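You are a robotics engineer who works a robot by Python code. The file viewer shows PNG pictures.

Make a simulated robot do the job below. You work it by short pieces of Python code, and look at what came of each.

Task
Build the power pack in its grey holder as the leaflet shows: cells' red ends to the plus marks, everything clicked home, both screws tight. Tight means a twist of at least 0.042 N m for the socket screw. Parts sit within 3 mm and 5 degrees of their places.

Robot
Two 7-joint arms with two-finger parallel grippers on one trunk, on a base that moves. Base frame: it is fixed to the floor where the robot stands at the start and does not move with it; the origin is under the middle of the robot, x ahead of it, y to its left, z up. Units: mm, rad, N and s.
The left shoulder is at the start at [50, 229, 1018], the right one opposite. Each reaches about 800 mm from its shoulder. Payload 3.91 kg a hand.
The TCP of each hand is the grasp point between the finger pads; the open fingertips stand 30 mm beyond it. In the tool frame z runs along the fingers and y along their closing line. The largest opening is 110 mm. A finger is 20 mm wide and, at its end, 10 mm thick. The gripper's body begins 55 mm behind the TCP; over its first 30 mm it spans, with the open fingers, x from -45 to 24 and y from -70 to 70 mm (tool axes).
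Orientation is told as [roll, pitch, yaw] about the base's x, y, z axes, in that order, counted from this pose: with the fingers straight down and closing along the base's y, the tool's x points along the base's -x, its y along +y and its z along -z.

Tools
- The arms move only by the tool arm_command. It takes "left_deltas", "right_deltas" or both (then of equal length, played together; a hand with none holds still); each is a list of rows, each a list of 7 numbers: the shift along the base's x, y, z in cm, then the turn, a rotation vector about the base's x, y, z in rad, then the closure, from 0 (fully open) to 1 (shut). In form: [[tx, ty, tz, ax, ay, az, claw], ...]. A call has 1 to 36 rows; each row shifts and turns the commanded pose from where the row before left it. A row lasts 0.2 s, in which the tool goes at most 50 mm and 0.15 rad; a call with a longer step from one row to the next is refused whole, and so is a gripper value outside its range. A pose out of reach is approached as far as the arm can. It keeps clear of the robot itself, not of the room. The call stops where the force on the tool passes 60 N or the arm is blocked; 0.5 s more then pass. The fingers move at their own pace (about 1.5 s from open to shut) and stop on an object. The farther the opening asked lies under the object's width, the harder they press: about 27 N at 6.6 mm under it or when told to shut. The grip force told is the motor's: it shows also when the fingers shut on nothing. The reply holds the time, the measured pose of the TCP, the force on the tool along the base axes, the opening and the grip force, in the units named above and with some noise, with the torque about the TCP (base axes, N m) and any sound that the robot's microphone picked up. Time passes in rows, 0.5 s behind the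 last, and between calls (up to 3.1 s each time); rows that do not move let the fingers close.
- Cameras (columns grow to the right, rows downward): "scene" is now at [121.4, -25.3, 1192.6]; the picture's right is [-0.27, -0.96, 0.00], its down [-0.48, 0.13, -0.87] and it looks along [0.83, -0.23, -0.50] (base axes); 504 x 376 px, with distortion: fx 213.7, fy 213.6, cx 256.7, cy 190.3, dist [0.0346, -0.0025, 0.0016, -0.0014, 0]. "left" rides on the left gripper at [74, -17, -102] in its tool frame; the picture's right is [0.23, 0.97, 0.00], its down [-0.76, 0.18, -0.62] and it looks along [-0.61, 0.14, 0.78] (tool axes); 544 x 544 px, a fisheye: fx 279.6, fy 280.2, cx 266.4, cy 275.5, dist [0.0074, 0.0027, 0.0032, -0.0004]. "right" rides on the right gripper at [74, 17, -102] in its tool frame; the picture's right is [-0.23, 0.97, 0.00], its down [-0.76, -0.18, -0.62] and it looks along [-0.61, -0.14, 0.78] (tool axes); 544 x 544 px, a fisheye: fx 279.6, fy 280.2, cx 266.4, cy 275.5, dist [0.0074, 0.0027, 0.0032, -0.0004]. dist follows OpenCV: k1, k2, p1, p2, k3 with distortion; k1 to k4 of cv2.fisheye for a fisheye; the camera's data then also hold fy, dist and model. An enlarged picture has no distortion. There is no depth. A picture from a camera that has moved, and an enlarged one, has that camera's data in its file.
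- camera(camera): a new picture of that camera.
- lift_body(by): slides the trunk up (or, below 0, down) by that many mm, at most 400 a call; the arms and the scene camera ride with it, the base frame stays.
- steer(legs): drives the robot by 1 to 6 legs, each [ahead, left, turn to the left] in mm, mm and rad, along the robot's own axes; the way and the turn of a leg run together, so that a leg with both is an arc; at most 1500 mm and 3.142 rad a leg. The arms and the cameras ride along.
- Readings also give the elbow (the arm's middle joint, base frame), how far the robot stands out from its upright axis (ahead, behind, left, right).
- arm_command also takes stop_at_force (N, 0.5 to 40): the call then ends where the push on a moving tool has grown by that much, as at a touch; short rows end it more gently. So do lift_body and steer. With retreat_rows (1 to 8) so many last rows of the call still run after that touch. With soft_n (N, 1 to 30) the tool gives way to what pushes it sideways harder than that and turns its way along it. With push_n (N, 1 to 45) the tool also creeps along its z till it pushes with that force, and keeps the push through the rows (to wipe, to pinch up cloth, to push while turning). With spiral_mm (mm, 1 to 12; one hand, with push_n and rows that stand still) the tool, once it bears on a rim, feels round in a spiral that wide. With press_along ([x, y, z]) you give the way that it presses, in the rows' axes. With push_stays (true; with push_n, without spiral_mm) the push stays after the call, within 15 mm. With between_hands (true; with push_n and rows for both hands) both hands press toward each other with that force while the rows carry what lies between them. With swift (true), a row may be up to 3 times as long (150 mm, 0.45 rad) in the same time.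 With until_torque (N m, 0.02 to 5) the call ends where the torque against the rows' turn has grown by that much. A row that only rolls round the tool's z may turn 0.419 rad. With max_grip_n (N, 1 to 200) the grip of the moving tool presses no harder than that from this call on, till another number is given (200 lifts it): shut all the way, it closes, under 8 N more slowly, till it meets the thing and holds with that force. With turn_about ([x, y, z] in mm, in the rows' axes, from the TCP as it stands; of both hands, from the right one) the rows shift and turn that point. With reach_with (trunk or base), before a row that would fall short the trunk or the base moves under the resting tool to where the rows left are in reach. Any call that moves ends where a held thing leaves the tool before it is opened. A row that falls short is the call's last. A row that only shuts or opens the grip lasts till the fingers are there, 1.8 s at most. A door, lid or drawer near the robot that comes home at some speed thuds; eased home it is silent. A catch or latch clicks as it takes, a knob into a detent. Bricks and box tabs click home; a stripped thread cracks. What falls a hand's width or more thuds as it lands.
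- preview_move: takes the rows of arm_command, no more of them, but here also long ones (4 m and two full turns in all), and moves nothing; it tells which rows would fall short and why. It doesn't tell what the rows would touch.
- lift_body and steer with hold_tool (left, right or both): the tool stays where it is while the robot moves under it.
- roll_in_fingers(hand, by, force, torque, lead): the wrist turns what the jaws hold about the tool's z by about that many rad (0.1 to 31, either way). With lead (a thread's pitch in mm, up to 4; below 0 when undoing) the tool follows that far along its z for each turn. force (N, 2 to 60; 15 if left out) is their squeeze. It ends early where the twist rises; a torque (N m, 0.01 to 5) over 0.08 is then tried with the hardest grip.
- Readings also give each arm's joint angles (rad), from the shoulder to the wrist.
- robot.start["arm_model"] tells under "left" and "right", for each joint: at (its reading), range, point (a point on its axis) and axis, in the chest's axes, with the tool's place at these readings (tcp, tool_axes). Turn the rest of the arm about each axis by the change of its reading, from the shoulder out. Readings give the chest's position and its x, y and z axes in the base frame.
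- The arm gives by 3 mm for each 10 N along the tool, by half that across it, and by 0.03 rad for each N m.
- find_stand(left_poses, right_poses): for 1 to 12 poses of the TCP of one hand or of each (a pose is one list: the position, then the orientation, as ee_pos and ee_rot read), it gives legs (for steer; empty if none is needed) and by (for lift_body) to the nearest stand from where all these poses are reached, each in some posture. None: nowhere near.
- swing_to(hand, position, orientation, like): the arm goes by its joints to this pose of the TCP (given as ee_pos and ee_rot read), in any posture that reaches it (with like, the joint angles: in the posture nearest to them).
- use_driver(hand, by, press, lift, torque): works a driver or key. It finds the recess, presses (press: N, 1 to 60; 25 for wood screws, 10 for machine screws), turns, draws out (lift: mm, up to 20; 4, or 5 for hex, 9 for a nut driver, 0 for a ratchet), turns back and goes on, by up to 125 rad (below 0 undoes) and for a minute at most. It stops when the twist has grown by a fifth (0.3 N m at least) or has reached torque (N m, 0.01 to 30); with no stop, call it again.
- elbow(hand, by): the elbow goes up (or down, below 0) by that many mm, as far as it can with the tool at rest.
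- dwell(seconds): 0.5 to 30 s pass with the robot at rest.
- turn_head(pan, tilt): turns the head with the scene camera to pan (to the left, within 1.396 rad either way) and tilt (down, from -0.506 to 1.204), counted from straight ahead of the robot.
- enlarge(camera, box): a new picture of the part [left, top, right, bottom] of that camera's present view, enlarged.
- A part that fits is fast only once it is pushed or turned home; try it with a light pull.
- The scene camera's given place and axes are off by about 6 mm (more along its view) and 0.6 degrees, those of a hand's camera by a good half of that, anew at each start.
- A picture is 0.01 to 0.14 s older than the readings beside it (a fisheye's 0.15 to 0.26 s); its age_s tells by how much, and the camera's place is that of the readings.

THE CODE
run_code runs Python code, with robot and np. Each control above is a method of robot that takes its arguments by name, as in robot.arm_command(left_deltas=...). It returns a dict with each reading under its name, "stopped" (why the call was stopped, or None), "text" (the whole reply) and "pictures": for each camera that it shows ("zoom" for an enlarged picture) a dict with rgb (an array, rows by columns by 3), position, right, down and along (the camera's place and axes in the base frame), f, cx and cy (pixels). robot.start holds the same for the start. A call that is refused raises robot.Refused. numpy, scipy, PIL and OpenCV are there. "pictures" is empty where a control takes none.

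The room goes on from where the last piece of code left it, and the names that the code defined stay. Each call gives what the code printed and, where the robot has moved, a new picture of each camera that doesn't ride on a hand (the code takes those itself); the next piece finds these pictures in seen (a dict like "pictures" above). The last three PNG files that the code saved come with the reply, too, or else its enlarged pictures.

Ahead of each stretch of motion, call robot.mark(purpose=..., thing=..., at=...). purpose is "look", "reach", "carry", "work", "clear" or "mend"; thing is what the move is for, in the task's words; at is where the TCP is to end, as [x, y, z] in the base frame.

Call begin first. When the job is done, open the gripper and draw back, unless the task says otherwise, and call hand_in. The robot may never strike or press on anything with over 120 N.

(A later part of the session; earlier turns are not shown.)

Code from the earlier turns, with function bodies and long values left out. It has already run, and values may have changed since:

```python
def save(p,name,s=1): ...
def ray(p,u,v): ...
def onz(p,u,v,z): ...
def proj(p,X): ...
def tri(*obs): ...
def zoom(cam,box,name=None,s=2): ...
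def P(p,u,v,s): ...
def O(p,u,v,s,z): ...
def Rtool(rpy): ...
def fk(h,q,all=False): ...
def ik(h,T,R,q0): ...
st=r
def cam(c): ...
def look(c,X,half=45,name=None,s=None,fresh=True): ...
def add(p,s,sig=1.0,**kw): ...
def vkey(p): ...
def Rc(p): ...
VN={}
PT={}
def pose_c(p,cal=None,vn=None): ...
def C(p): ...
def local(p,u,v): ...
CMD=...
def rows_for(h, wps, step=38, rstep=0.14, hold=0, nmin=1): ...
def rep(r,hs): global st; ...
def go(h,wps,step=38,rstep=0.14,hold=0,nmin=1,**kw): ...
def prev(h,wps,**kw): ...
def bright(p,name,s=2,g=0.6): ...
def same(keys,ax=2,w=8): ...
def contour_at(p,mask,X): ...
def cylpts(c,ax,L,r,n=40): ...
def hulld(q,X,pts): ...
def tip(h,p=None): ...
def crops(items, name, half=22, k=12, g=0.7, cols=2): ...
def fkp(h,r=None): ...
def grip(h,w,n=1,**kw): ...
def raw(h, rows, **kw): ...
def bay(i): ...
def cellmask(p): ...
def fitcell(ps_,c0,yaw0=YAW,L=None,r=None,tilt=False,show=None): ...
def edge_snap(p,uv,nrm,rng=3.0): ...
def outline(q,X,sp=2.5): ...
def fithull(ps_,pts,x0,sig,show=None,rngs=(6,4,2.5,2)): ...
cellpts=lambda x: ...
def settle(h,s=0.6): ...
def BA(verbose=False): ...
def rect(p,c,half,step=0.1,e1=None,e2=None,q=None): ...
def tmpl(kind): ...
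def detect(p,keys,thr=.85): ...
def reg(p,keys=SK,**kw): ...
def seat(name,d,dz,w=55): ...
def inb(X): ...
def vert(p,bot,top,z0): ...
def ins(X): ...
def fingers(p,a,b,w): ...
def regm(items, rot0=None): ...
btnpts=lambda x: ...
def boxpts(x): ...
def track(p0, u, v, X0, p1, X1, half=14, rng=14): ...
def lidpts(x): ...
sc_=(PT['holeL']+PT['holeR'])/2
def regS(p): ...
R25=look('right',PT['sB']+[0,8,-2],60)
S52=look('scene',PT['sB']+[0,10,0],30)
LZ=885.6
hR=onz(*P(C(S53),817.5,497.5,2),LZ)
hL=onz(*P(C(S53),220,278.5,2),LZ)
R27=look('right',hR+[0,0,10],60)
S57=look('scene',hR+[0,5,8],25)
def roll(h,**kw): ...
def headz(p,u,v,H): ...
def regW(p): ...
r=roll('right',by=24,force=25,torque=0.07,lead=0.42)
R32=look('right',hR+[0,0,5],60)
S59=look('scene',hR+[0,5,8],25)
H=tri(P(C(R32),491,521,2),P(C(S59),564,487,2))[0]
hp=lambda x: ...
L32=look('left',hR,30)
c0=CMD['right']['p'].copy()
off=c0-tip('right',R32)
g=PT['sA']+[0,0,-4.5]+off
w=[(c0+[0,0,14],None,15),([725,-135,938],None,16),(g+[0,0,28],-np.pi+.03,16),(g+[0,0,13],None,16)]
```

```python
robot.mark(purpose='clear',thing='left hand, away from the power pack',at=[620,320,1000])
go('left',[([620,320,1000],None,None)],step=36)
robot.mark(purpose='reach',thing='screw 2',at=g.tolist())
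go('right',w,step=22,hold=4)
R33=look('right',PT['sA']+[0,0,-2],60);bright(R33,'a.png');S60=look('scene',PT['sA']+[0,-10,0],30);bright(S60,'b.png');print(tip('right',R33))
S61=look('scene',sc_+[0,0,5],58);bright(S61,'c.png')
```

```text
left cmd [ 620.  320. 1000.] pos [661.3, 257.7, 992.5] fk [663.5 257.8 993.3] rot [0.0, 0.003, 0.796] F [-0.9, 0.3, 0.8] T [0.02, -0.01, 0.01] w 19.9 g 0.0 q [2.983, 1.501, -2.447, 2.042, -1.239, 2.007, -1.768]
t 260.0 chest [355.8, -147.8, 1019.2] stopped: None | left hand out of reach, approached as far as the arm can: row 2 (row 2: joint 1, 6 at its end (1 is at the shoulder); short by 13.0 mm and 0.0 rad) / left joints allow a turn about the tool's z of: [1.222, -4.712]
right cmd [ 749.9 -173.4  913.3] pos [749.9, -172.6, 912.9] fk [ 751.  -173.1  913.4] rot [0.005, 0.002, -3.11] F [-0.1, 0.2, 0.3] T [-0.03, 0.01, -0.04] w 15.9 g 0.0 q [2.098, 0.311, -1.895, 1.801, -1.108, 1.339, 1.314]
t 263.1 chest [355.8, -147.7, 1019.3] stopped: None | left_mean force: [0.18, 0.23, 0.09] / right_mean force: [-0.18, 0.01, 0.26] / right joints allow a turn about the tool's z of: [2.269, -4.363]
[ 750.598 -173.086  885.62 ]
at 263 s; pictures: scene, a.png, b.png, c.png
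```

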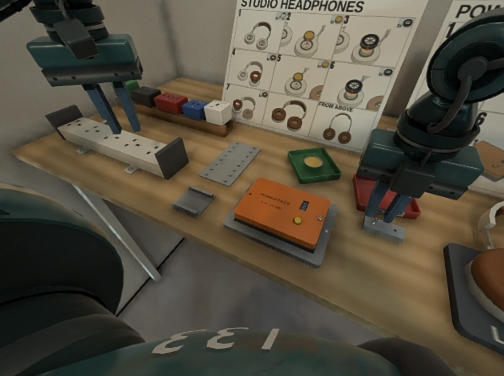

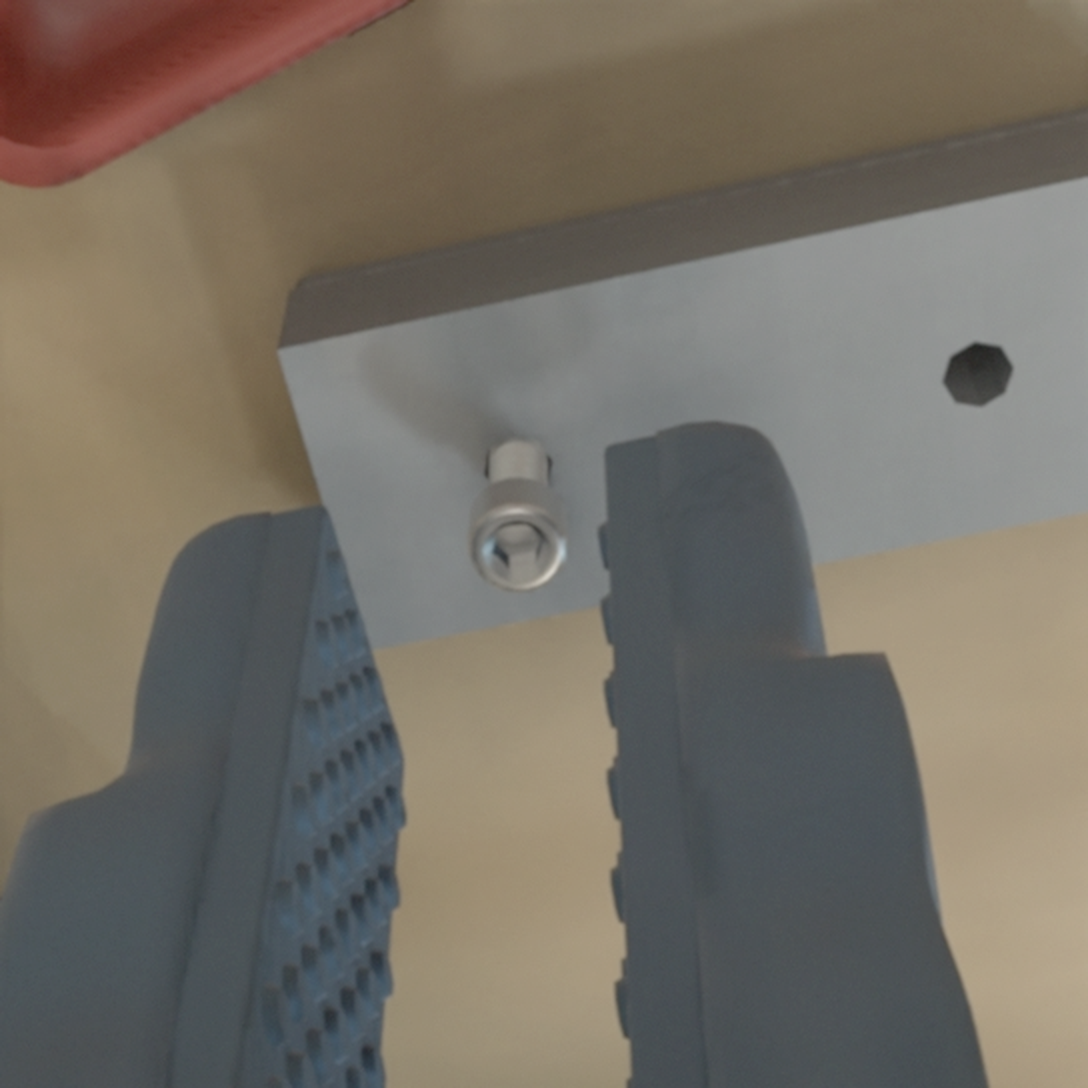

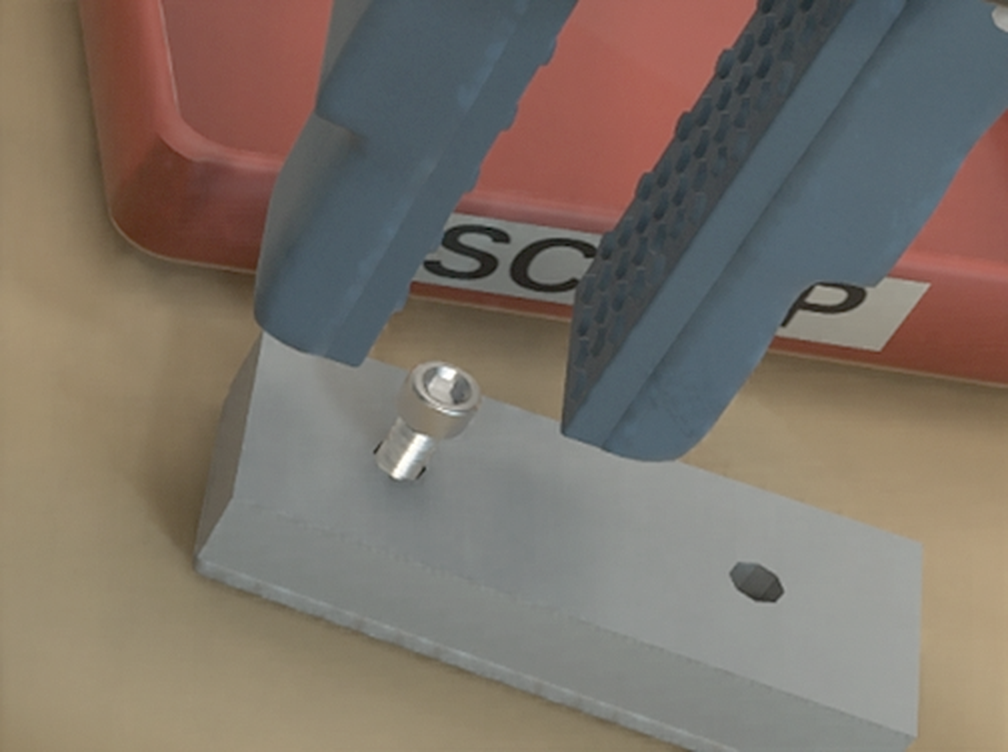

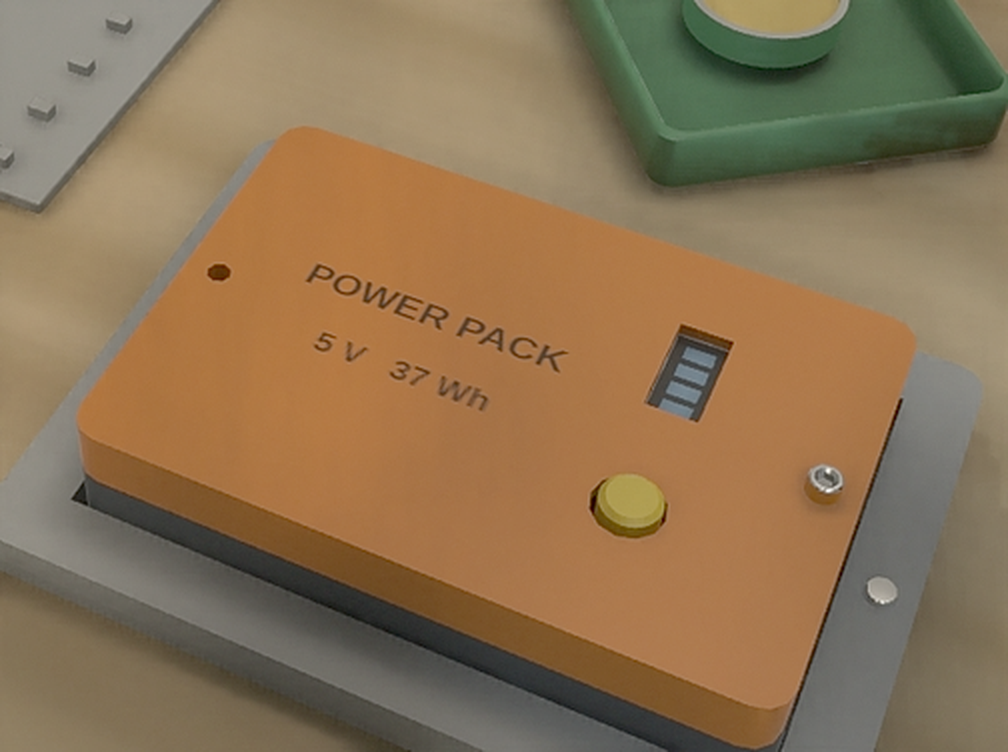

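```python
CMD['left']['p']=np.array(st['left_ee_pos'],float)
reg(S60,[],sA=(446,386),bNL=(232,499),bFR=(924,547),bNR=(916,737));PT['eB']=onz(*P(C(S60),757,582,2),PT['bNL'][2])
reg(R33,[],sA=(519,551),bFL=(277,349),eB=(978,374))
a=tri(P(C(R33),404,760,2),P(C(S60),360,367,2));b=tri(P(C(R33),605,448,2),P(C(S60),576,287,2));s=tri(P(C(R33),519,551,2),P(C(S60),446,386,2));tc=(a[0]+b[0])/2;print(a,b,s,tc,tip('right',R33))
d=s[0]-[0,0,4.2]-tc;print(d);assert np.linalg.norm(d[:2])<4 and abs(d[2]+13)<2.5
c0=CMD['right']['p'].copy()
go('right',[(c0+[d[0],d[1],-6],None,16),(c0+d,None,16)],step=5,hold=4)
R34=look('right',PT['sA']+[0,0,-2],60);bright(R34,'a.png');S62=look('scene',PT['sA']+[0,-10,0],30);bright(S62,'b.png')
```

```text
reg scene {'sA': 0.7, 'bNL': 0.9, 'bFR': 1.2, 'bNR': 1.3} [-0.34 -0.89  0.33] [ 0.003 -0.001  0.002]
reg right {'sA': 0.5, 'bFL': 0.4, 'eB': 0.2} [-0.7  -0.92 -0.13] [-0.001  0.002  0.001]
(array([ 740.1, -165.9,  885.8]), [0.07, 0.07]) (array([ 759.8, -182.6,  885.9]), [0.03, 0.03]) (array([ 749.6, -175.3,  877.6]), [0.05, 0.05]) [ 749.95 -174.25  885.85] [ 749.675 -174.226  885.587]
[ -0.35  -1.05 -12.45]
right cmd [ 749.6 -174.5  900.8] pos [750.3, -173.7, 899.9] fk [ 750.8 -174.8  899.3] rot [0.005, 0.002, -3.11] F [0.3, 0.2, -0.1] T [0.01, -0.01, 0.0] w 15.9 g 0.1 q [2.089, 0.305, -1.925, 1.813, -1.122, 1.302, 1.319]
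t 264.6 chest [355.7, -149.1, 1018.7] stopped: None | left_mean force: [0.05, 0.23, -0.02] / right_mean force: [0.34, -0.12, -0.16] / right joints allow a turn about the tool's z of: [2.269, -4.363]
at 265 s; pictures: scene, a.png, b.png
```

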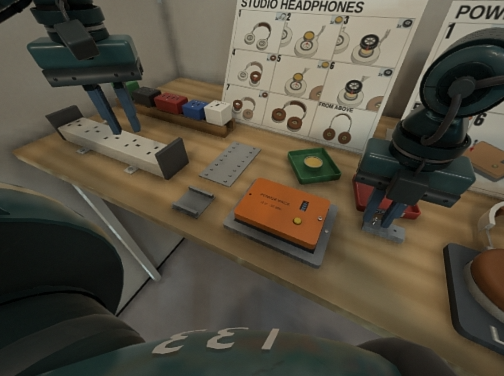

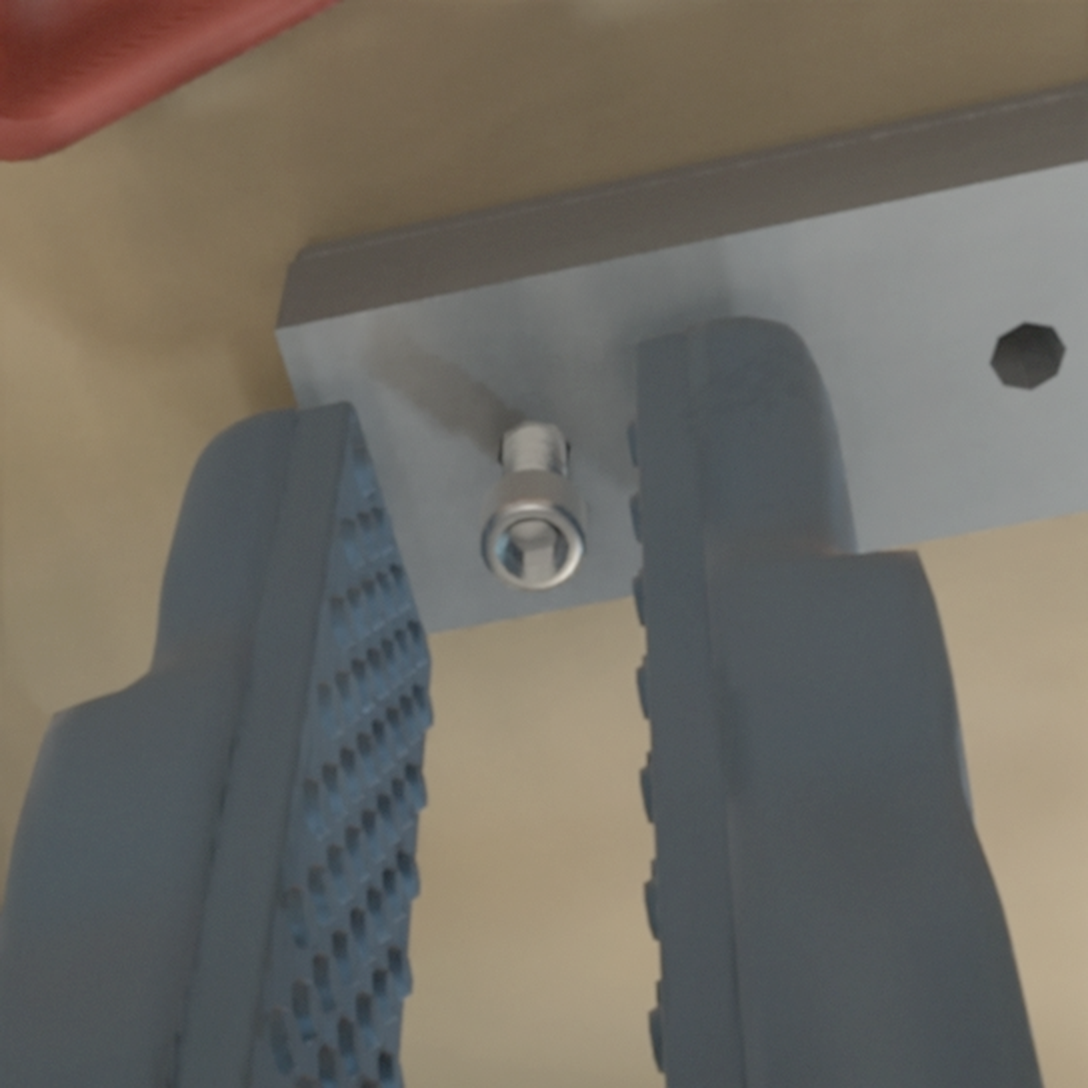

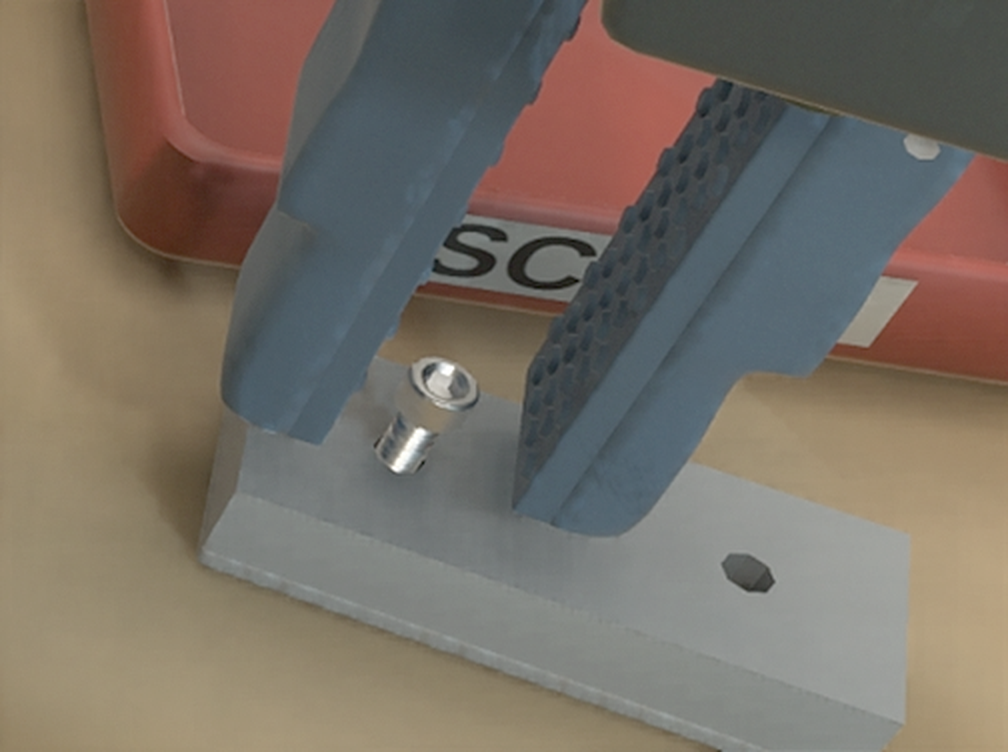

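```python
reg(S62,[],bNL=(236,492),bFR=(912,536),bNR=(905,724),eB=(749,573));reg(R34,[],sA=(534,547),bFL=(274,331),eB=(1028,355))
a=tri(P(C(R34),432,656,2),P(C(S62),322,445,2));b=tri(P(C(R34),635,343,2),P(C(S62),526,367,2));s=tri(P(C(R34),534,547,2),P(C(S62),444,381,2));tc=(a[0]+b[0])/2;e=s[0]-tc;print(a,b,s,e)
assert np.linalg.norm(e[:2])<1.0 and 3.6<e[2]<5.6
grip('right',0,2);assert 4.5<st['right_grip_width']<8
regS(S61);hL=onz(*P(C(S61),219,272,2),LZ);PT['hL']=hL;print(hL)
c0=CMD['right']['p'].copy();t=c0+(hL+[0,0,27.5]-s[0])
robot.mark(purpose='carry',thing='screw 2',at=(t-[0,0,19]).tolist())
go('right',[(c0+[0,0,8],None,None),(c0+[0,0,18],None,None),(c0+[-8,25,44],None,None),((c0+t)/2+[0,0,36],None,None),(t+[0,0,10],None,None),(t,None,None)],step=18,hold=4)
R35=look('right',hL+[0,0,10],60);bright(R35,'a.png');S63=look('scene',hL+[0,-5,8],25);bright(S63,'b.png');print(tip('right',R35))
```

```text
reg scene {'bNL': 0.4, 'bFR': 0.7, 'bNR': 1.1, 'eB': 0.2} [ 0.05 -0.52  0.94] [ 0.004  0.    -0.001]
reg right {'sA': 0.4, 'bFL': 0.3, 'eB': 0.2} [0.04 0.19 0.21] [-0.001 -0.001 -0.   ]
(array([ 740.3, -166.7,  873.1]), [0.02, 0.02]) (array([ 759.7, -183.3,  873.2]), [0.13, 0.13]) (array([ 749.7, -175.3,  877.6]), [0.1, 0.1]) [-0.3  -0.3   4.45]
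right cmd [ 749.6 -174.5  900.8] pos [750.3, -173.7, 900.0] fk [ 750.8 -174.8  899.3] rot [0.005, 0.002, -3.11] F [0.2, 0.5, 0.4] T [0.0, 0.01, 0.02] w 5.8 g 27.2 q [2.089, 0.305, -1.925, 1.813, -1.122, 1.302, 1.319]
t 265.6 chest [355.7, -149.1, 1018.7] stopped: None | left_mean force: [0.24, -0.13, -0.04] / right_mean force: [0.05, 0.23, -0.11] / right joints allow a turn about the tool's z of: [2.269, -4.363]
reg scene {'rivR_': 0.0, 'pkNL_': 0.1, 'rk': 0.1} [-0.09  0.14  0.01] [ 0.    -0.001 -0.001]
[694.397  30.213 885.6  ]
right cmd [694.3  31.  936.3] pos [694.4, 31.3, 936.0] fk [694.8  30.7 934.9] rot [0.005, 0.002, -3.108] F [-0.8, 0.1, -0.1] T [-0.04, -0.02, 0.01] w 5.8 g 26.6 q [2.108, -0.316, -1.759, 1.281, -0.972, 1.41, 1.457]
t 269.9 chest [355.7, -149.1, 1018.7] stopped: None | left_mean force: [0.07, -0.24, 0.08] / right_mean force: [-0.16, -0.14, 0.01] / right joints allow a turn about the tool's z of: [0.873, -4.538]
[693.977  31.878 910.154]
at 270 s; pictures: scene, a.png, b.png
```

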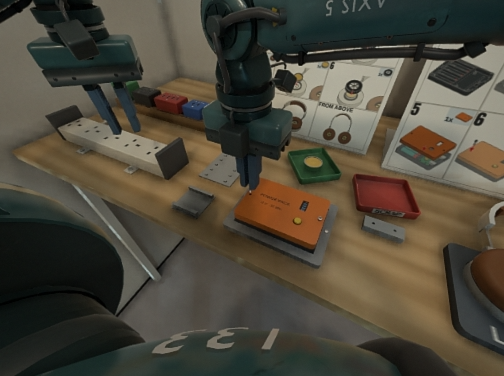

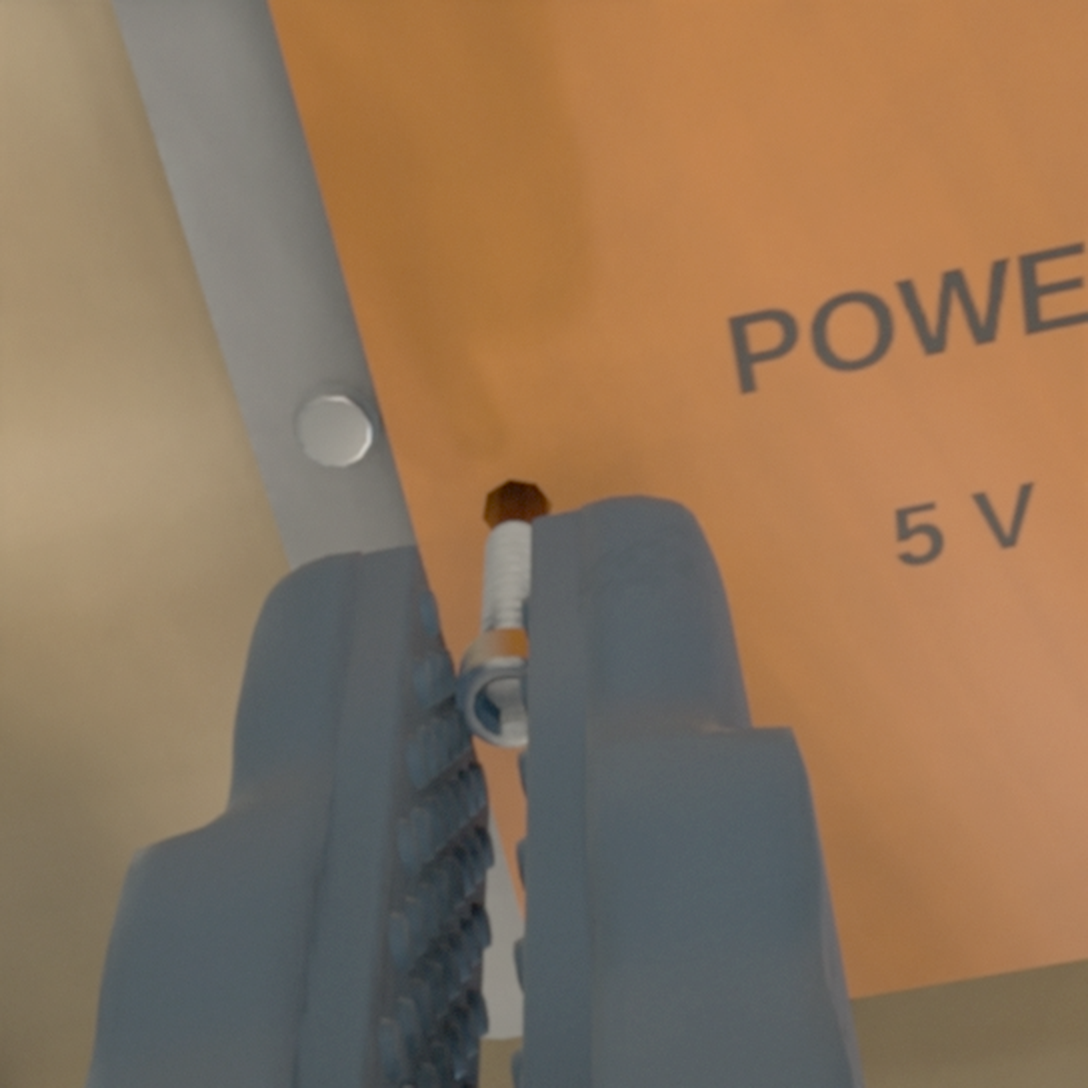

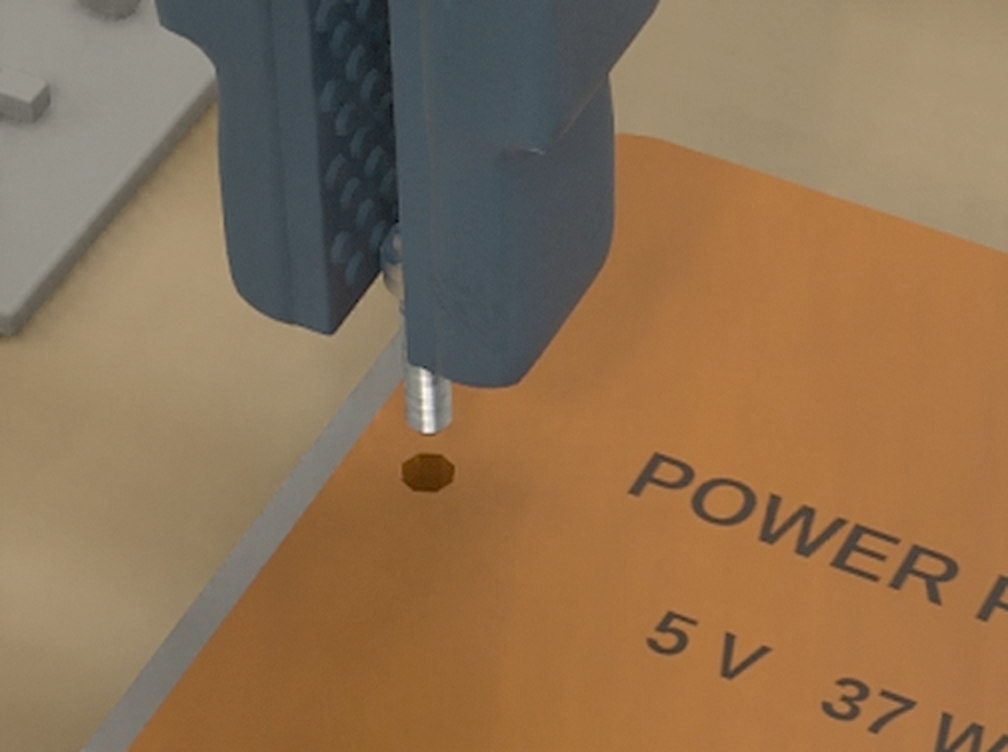

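```python
import inspect
regm([(R35,'hL',517,510)]); regm([(S63,'hL',428,472)])
print(tri(P(C(R35),512,540,2),P(C(S63),429,419,2)))
print(PT['hL'], CMD['right'])
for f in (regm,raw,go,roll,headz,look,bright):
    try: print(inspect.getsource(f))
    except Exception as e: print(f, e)
```

```text
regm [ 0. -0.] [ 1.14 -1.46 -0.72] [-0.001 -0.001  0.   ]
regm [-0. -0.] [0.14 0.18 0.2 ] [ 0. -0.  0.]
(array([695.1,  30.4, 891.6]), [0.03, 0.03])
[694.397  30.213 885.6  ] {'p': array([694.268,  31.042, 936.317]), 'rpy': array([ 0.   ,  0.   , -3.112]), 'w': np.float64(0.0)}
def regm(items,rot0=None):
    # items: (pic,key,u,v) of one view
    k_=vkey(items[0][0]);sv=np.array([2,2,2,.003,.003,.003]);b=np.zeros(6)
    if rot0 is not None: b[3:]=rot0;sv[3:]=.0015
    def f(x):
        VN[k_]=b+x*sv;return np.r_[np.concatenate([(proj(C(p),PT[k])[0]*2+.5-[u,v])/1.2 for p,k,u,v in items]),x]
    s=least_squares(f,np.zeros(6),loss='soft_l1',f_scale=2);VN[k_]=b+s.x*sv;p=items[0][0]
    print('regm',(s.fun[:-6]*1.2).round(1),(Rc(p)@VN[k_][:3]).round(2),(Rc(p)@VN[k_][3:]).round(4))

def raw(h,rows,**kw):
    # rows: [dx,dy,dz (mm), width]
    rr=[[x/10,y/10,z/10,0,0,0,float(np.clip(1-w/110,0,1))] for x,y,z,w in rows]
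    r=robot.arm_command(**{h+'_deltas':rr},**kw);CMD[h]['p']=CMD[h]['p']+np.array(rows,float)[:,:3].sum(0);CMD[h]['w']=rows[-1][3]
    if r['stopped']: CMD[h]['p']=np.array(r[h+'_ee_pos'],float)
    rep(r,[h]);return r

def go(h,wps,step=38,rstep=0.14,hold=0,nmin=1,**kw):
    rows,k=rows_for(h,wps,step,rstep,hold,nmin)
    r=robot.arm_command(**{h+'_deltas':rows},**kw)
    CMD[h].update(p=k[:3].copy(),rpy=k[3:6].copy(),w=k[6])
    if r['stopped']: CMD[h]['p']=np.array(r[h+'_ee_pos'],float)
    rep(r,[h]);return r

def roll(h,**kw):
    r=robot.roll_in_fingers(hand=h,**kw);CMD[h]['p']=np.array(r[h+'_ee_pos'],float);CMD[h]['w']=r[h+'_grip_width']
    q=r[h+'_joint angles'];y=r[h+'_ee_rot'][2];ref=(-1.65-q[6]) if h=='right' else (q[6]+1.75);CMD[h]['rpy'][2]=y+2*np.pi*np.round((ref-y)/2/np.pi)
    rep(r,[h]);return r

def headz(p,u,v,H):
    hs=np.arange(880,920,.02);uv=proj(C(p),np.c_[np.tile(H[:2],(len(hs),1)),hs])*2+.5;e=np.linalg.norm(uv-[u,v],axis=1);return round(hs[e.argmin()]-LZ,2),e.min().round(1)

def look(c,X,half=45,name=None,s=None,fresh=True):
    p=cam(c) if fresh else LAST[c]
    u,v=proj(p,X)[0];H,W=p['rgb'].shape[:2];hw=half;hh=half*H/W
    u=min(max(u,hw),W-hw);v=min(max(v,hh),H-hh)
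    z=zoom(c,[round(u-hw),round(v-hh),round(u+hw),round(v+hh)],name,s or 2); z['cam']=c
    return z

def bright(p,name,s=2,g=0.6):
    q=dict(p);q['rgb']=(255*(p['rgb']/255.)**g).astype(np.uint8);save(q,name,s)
at 270 s; pictures: none, as the robot has not moved
```

```python
robot.mark(purpose='carry',thing='screw 2',at=[693.7,30.9,915])
st=raw('right',[[-0.3,-0.1,-2,0],[-0.3,-0.05,-2,0],[0,0,0,0],[0,0,0,0],[0,0,0,0]])
R36=look('right',PT['hL']+[0,0,3],45,'R36.png')
S64=look('scene',PT['hL']+[0,0,8],42,'S64.png')
bright(R36,'R36.png');bright(S64,'S64.png')
```

```text
right cmd [693.7  30.9 932.3] pos [695.5, 31.3, 932.3] fk [695.4  30.  931.3] rot [0.005, 0.0, -3.108] F [0.1, 0.6, -0.5] T [0.02, 0.02, 0.03] w 5.8 g 26.5 q [2.103, -0.316, -1.765, 1.285, -0.976, 1.405, 1.461]
t 271.0 chest [355.7, -149.1, 1018.7] stopped: None | left_mean force: [-0.2, -0.14, -0.08] / right_mean force: [0.17, -0.25, -0.22] / right joints allow a turn about the tool's z of: [0.873, -4.538]
at 271 s; pictures: scene, R36.png, S64.png
```

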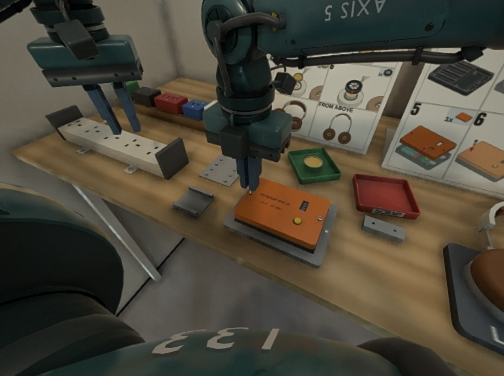

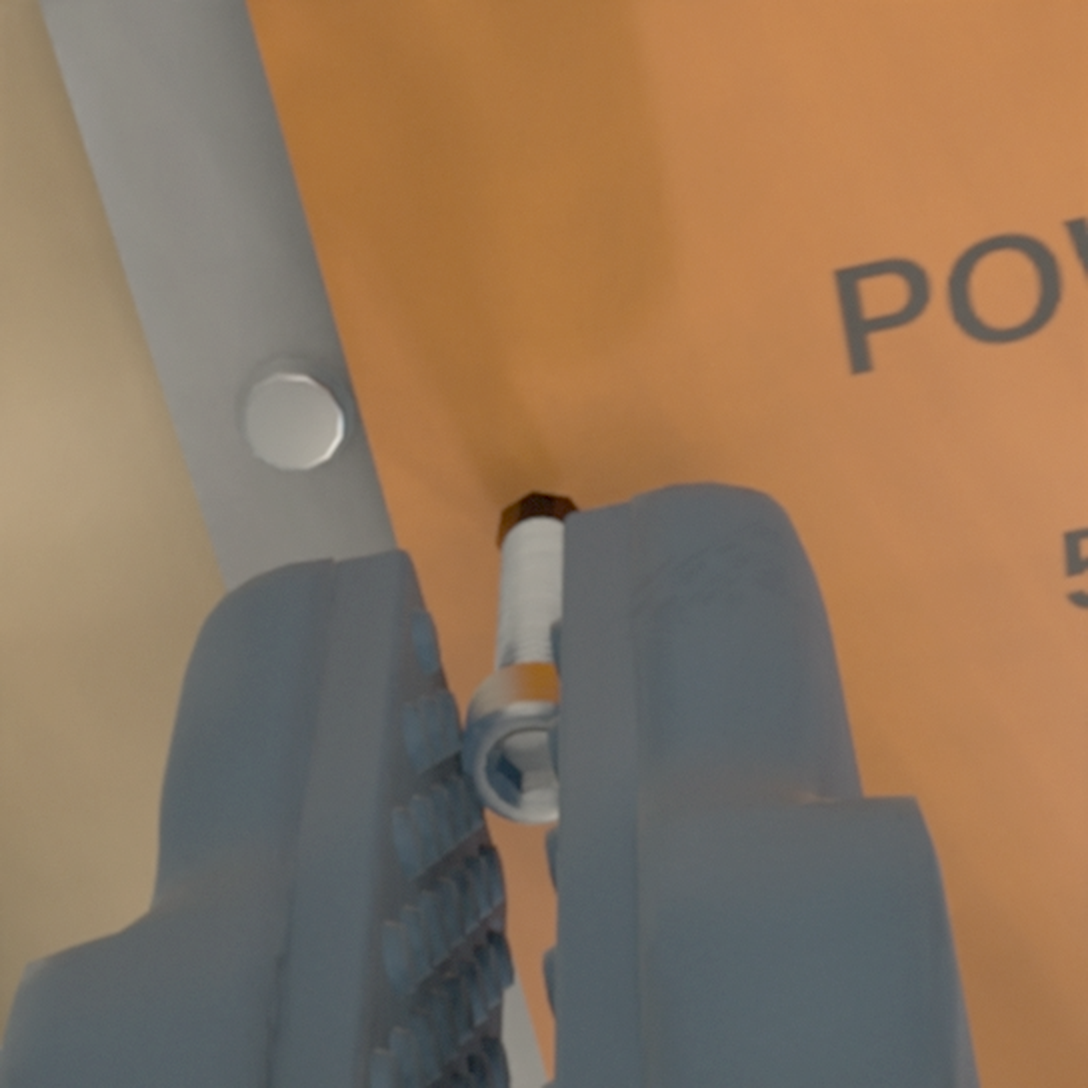

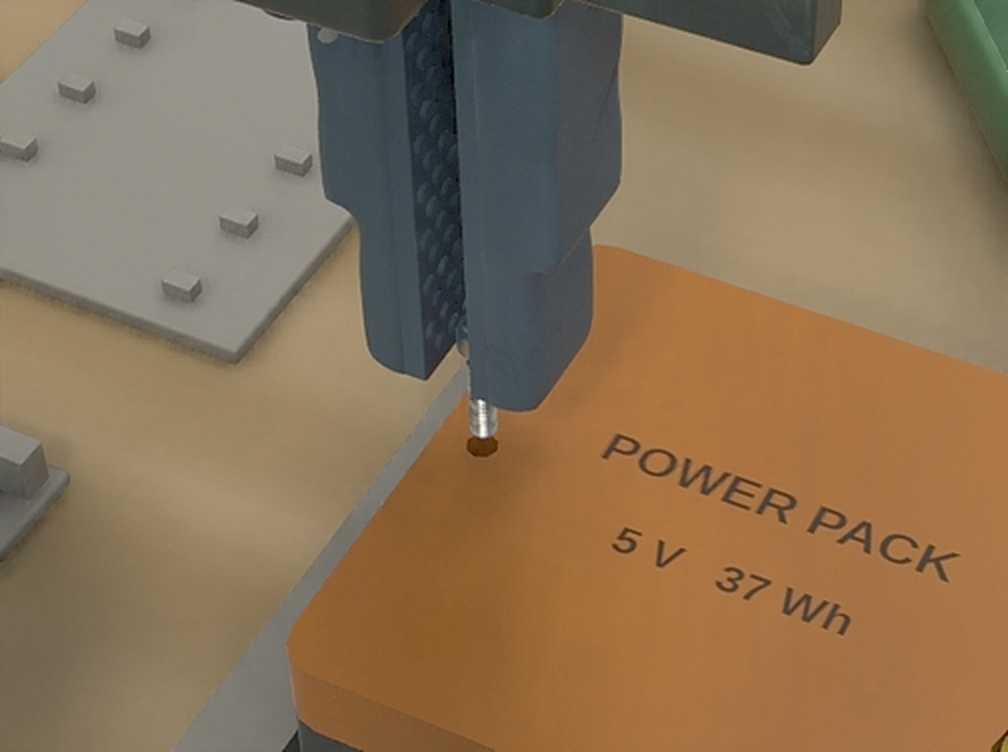

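```python
st=raw('right',[[0,0,-1.5,0]]*8+[[0,0,-1,0]]*7,stop_at_force=3)
R37=look('right',PT['hL']+[0,0,3],45,'R37.png')
S65=look('scene',PT['hL']+[0,0,8],42,'S65.png')
bright(R37,'R37.png');bright(S65,'S65.png')
```

```text
right cmd [695.1  30.7 916.6] pos [695.1, 30.7, 916.6] fk [695.   29.6 914.3] rot [0.005, 0.002, -3.11] F [0.5, 1.0, 0.3] T [0.01, 0.01, -0.01] w 5.8 g 27.3 q [2.08, -0.318, -1.789, 1.309, -0.995, 1.368, 1.473]
t 274.5 chest [355.7, -149.1, 1018.7] stopped: stopped in row 15 (right hand): the force on the tool changed by as much as was asked; the commanded pose now lies on the row's line, as far along as the tool got | right joints allow a turn about the tool's z of: [1.047, -4.538] / stopped in row 15 (right hand): the force on the tool changed by as much as was asked; the commanded pose now lies on the row's line, as far along as the tool got
at 275 s; pictures: scene, R37.png, S65.png
```

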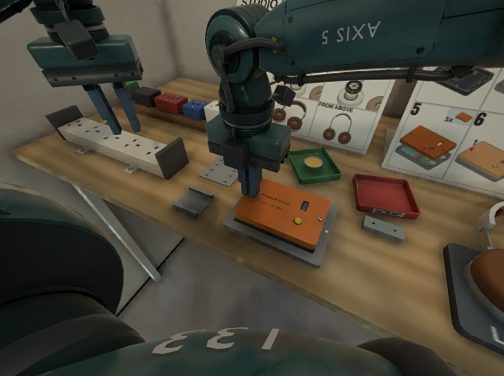

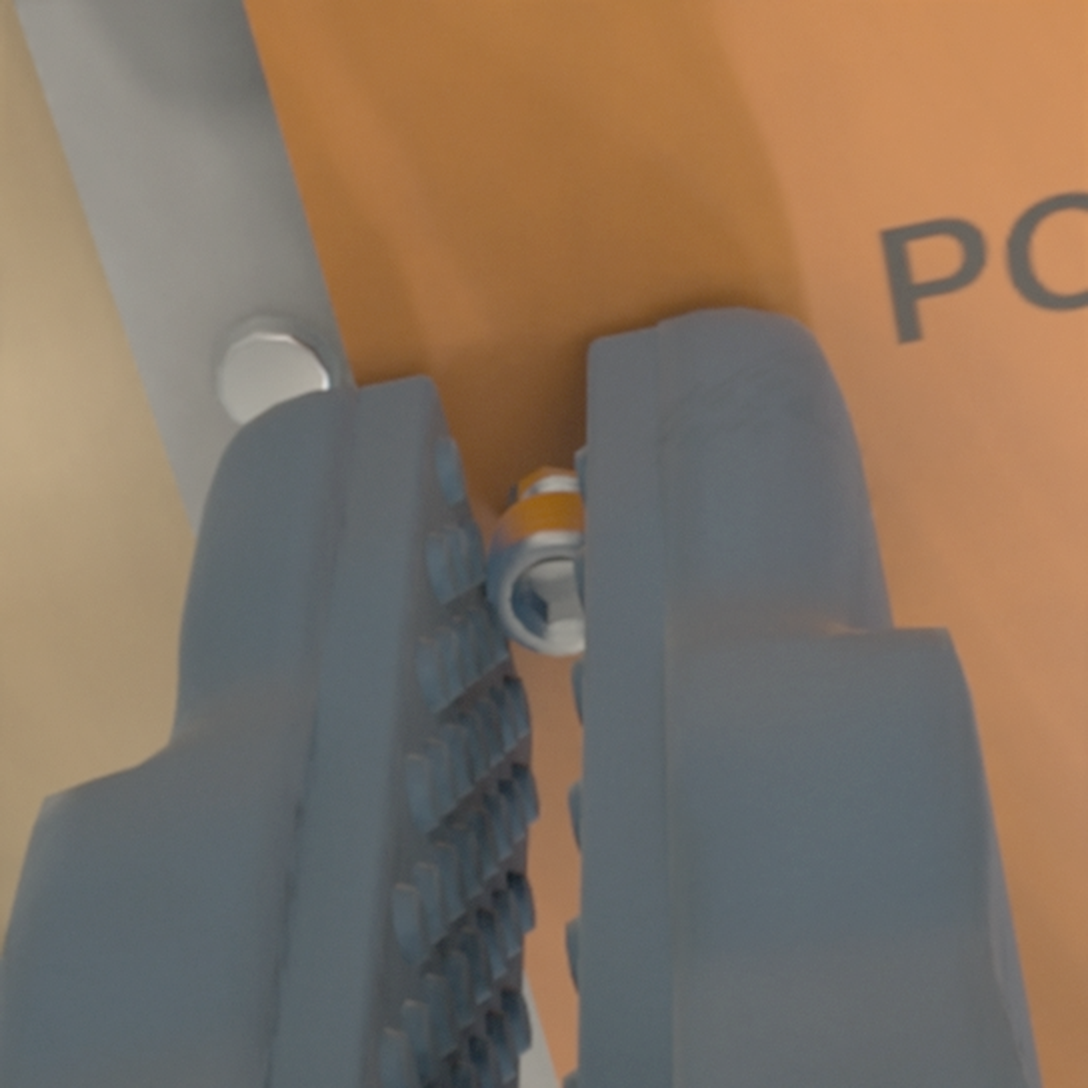

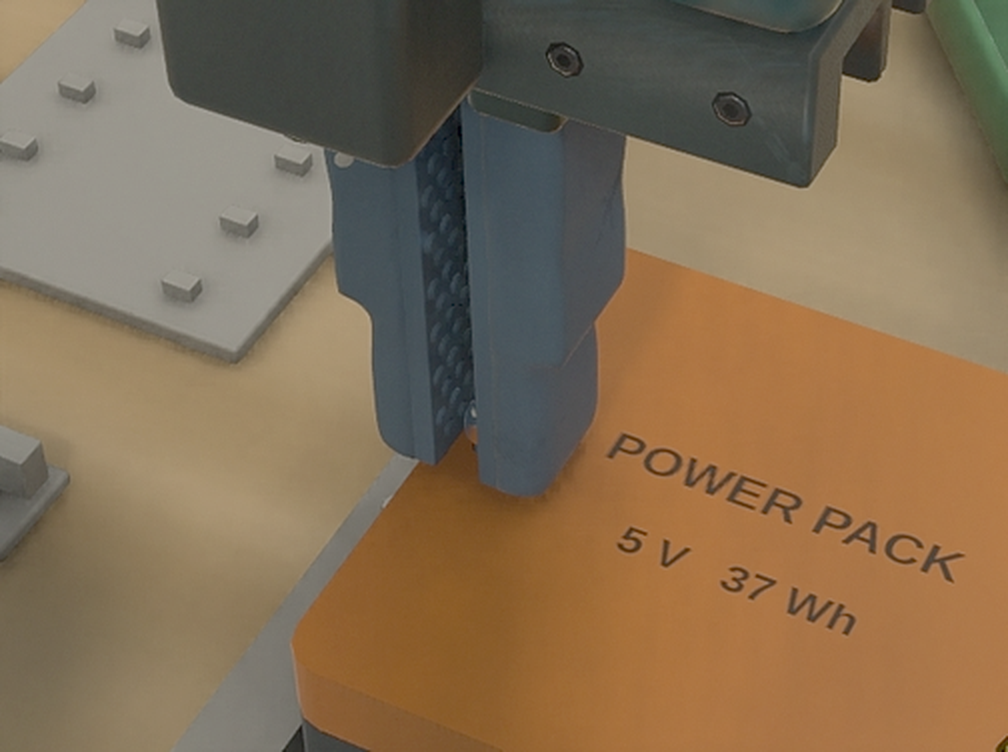

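```python
regm([(R36,'hL',538,527)])
print(headz(R36,528,765,PT['hL']))
regm([(R37,'hL',552,506)])
print(headz(R37,552,598,PT['hL']))
print(tip('right',R37))
```

```text
regm [ 0. -0.] [ 0.82 -0.28 -0.43] [-0. -0.  0.]
(np.float64(24.1), np.float64(6.6))
regm [-0. -0.] [ 0.61  0.38 -0.29] [ 0. -0. -0.]
(np.float64(8.46), np.float64(1.8))
[694.695  29.659 890.167]
at 275 s; pictures: none, as the robot has not moved
```

```python
robot.mark(purpose='work',thing='screw 2',at=[695,30.7,913])
st=roll('right',by=12,force=15,torque=0.06,lead=0.6)
print(st['text'][-700:])
R38=look('right',PT['hL']+[0,0,3],45,'R38.png')
S66=look('scene',PT['hL']+[0,0,8],42,'S66.png')
bright(R38,'R38.png');bright(S66,'S66.png')
```

```text
right cmd [694.2  29.8 915.1] pos [694.2, 29.8, 915.1] fk [695.   29.8 914.2] rot [0.009, -0.01, -2.552] F [-0.8, 0.3, -0.6] T [0.0, 0.02, -0.03] w 12.5 g 0.0 q [1.908, -0.302, -1.621, 1.297, -1.215, 1.529, 0.988]
t 302.7 chest [355.7, -149.1, 1018.7] stopped: None | left_mean force: [0.31, -0.13, 0.08] / right_mean force: [0.24, -0.07, 0.08] / fingers rolled: 12.008 / strokes: 5
43, 2.007, -1.766]
left_elbow: [426.7, 386.4, 1049.7]
right_ee_pos: [694.2, 29.8, 915.1]
right_ee_rot: [0.009, -0.01, -2.552]
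right_ft_force: [-0.8, 0.3, -0.6]
right_mean force: [0.24, -0.07, 0.08]
right_wrist_torque: [0.0, 0.02, -0.03]
right_grip_width: 12.5
right_grasp_force: 0.0
right_joint angles: [1.908, -0.302, -1.621, 1.297, -1.215, 1.529, 0.988]
right_elbow: [678.6, -266.8, 1114.3]
trunk travel left (down, up): [-240.0, 263.0]
robot x, y, heading: [354.9, -149.4, -0.005]
stands out: [435.0, 295.0, 600.0, 295.0]
chest position: [355.7, -149.1, 1018.7]
chest axes: [[1.0, -0.0028, 0.0], [0.0028, 1.0, 0.0], [0.0, 0.0, 1.0]]
head pan, tilt: [0.501, 0.799]
fingers rolled: 12.008
strokes: 5
at 303 s; pictures: scene, R38.png, S66.png
```

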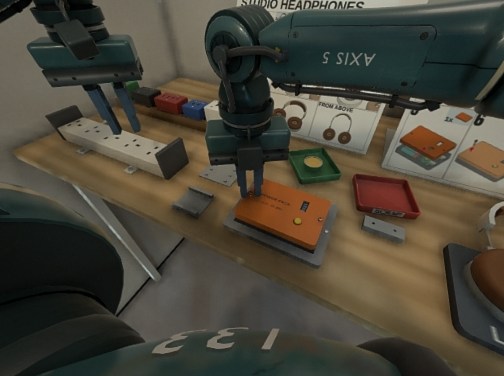

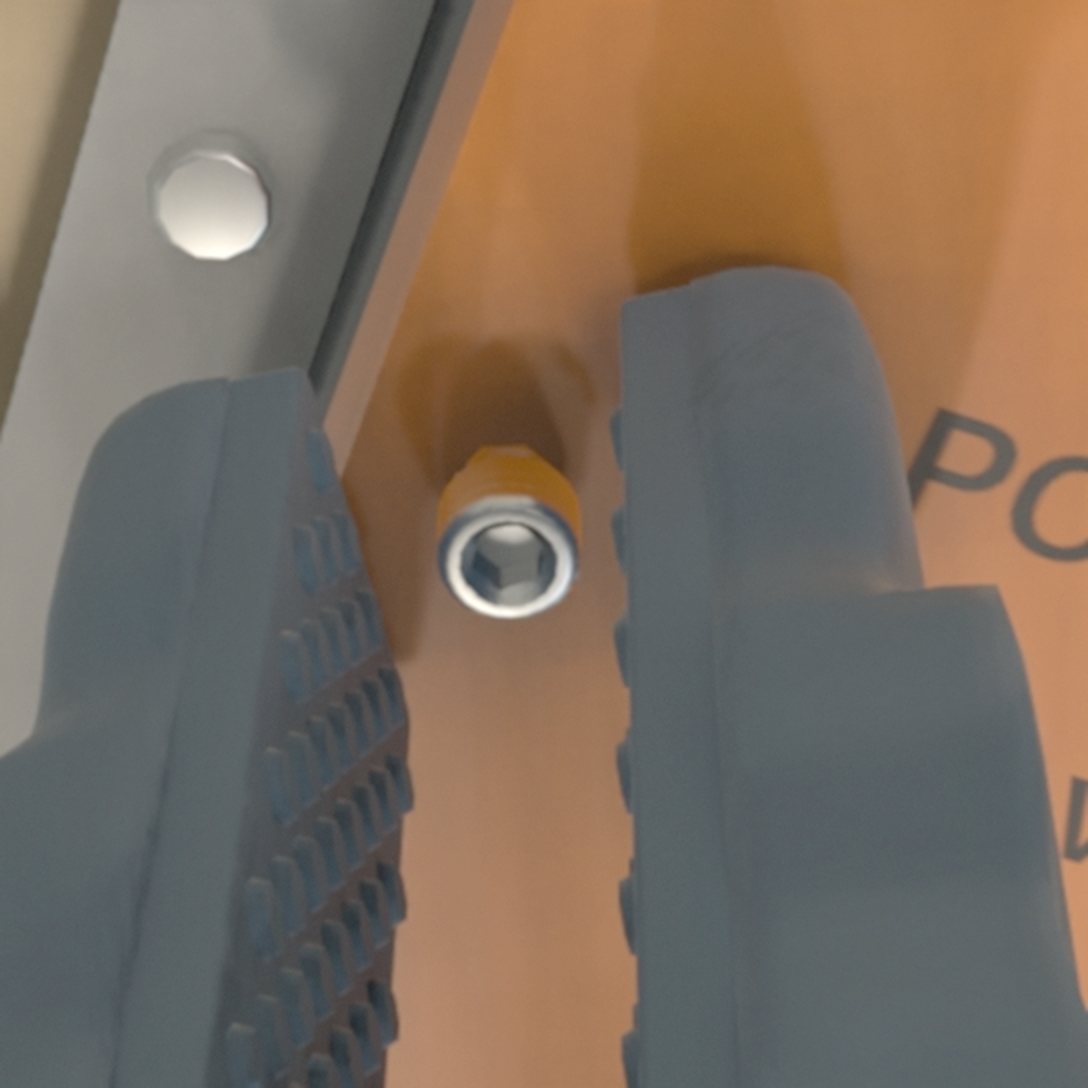

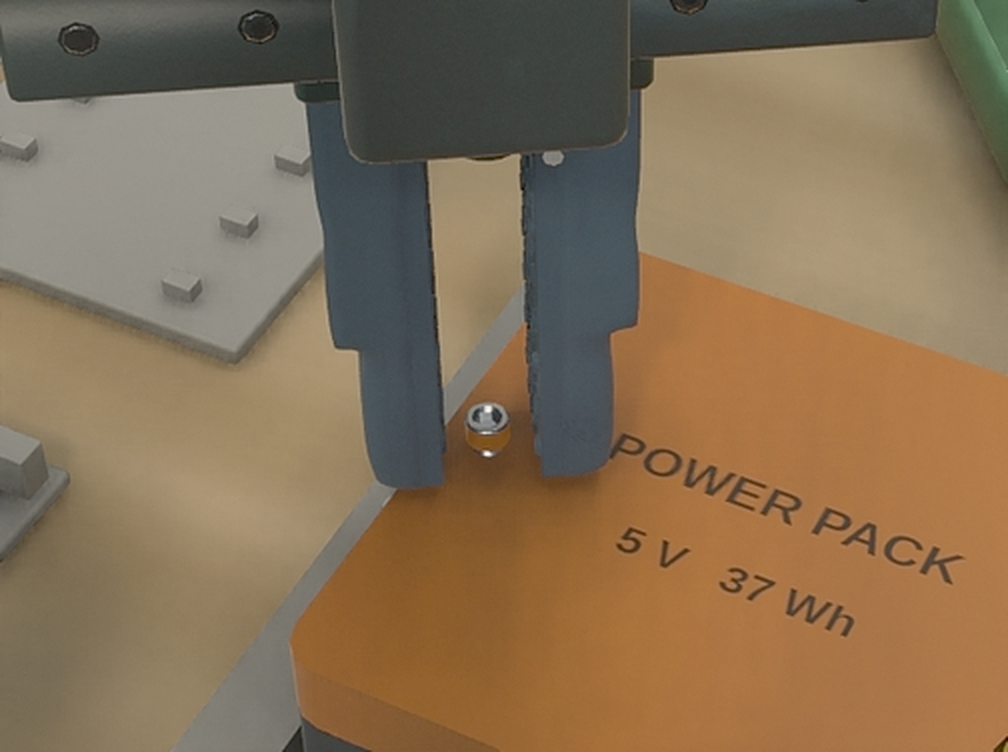

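```python
regm([(S64,'hL',482,447)])
# scene cam has not moved: same view key?
print(vkey(S64),vkey(S65),vkey(S66))
# register by the letter P corner
XP=onz(P(C(S64),601,458,2),LZ);PT['Pc']=np.array(XP);print(XP)
uv=track(S64,625,545,onz(P(C(S64),625,545,2),LZ),S66,onz(P(C(S64),625,545,2),LZ));PT['five']=np.array(onz(P(C(S64),625,545,2),LZ))
regm([(S66,'five',*uv)]);print(headz(S66,487,417,PT['hL']))
PT['Ptl']=np.array(onz(P(C(R36),835,269,2),LZ))
regm([(R37,'Ptl',880,229)]);print(headz(R37,552,598,PT['hL']),tip('right',R37)-PT['hL'])
regm([(R38,'Ptl',941,408)]);print(headz(R38,509,562,PT['hL']),tip('right',R38)-PT['hL'])
```

```text
regm [-0. -0.] [0.3  0.17 0.33] [ 0. -0. -0.]
('scene', np.float64(458.8), np.float64(-107.9), np.float64(1169.5), np.float64(0.6122), np.float64(0.3326), np.float64(-0.7173)) ('scene', np.float64(458.8), np.float64(-107.9), np.float64(1169.5), np.float64(0.6122), np.float64(0.3326), np.float64(-0.7173)) ('scene', np.float64(458.8), np.float64(-107.9), np.float64(1169.5), np.float64(0.6122), np.float64(0.3326), np.float64(-0.7173))
Traceback (most recent call last):
  File "code103", line 6, in <module>
    XP=onz(P(C(S64),601,458,2),LZ);PT['Pc']=np.array(XP);print(XP)
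TypeError: onz() missing 2 required positional arguments: 'v' and 'z'
at 303 s; pictures: none, as the robot has not moved
```

```python
X5=np.array(onz(*P(C(S64),625,545,2),LZ));PT['five']=X5
uv=track(S64,625,545,X5,S66,X5)
regm([(S66,'five',*uv)]);print(headz(S66,487,417,PT['hL']))
PT['Ptl']=np.array(onz(*P(C(R36),835,269,2),LZ))
regm([(R37,'Ptl',880,229)]);print(headz(R37,552,598,PT['hL']),tip('right',R37)-PT['hL'])
regm([(R38,'Ptl',941,408)]);print(headz(R38,509,562,PT['hL']),tip('right',R38)-PT['hL'])
```

```text
regm [-0. -0.] [0.08 0.62 0.31] [ 0.001 -0.     0.   ]
(np.float64(6.4), np.float64(1.8))
regm [-0. -0.] [ 0.57  0.41 -0.27] [ 0. -0. -0.]
(np.float64(8.58), np.float64(1.4)) [ 0.247 -0.527  4.592]
regm [0. 0.] [ 0.2  -0.81  0.17] [-0. -0.  0.]
(np.float64(6.82), np.float64(2.5)) [0.164 0.028 3.679]
at 303 s; pictures: none, as the robot has not moved
```

```python
st=roll('right',by=26,force=25,torque=0.07,lead=0.47)
print(st['text'][-300:])
R39=look('right',PT['hL']+[0,0,3],45,'R39.png')
S67=look('scene',PT['hL']+[0,0,8],42,'S67.png')
bright(R39,'R39.png');bright(S67,'S67.png')
```

```text
right cmd [693.8  29.6 914.8] pos [693.8, 29.6, 914.8] fk [694.9  29.6 913.7] rot [-0.009, -0.024, -1.416] F [0.4, -0.3, 0.4] T [0.0, 0.0, -0.01] w 12.6 g 0.0 q [1.81, -0.309, -1.525, 1.288, -1.339, 1.632, -0.122]
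t 370.0 chest [355.7, -149.1, 1018.7] stopped: None | left_mean force: [-0.14, -0.32, 0.09] / right_mean force: [-0.05, 0.03, 0.36] / fingers rolled: 18.762 / strokes: 14
avel left (down, up): [-240.0, 263.0]
robot x, y, heading: [354.9, -149.4, -0.005]
stands out: [398.0, 295.0, 600.0, 295.0]
chest position: [355.7, -149.1, 1018.7]
chest axes: [[1.0, -0.0028, 0.0], [0.0028, 1.0, 0.0], [0.0, 0.0, 1.0]]
head pan, tilt: [0.501, 0.799]
fingers rolled: 18.762
strokes: 14
at 370 s; pictures: scene, R39.png, S67.png
```

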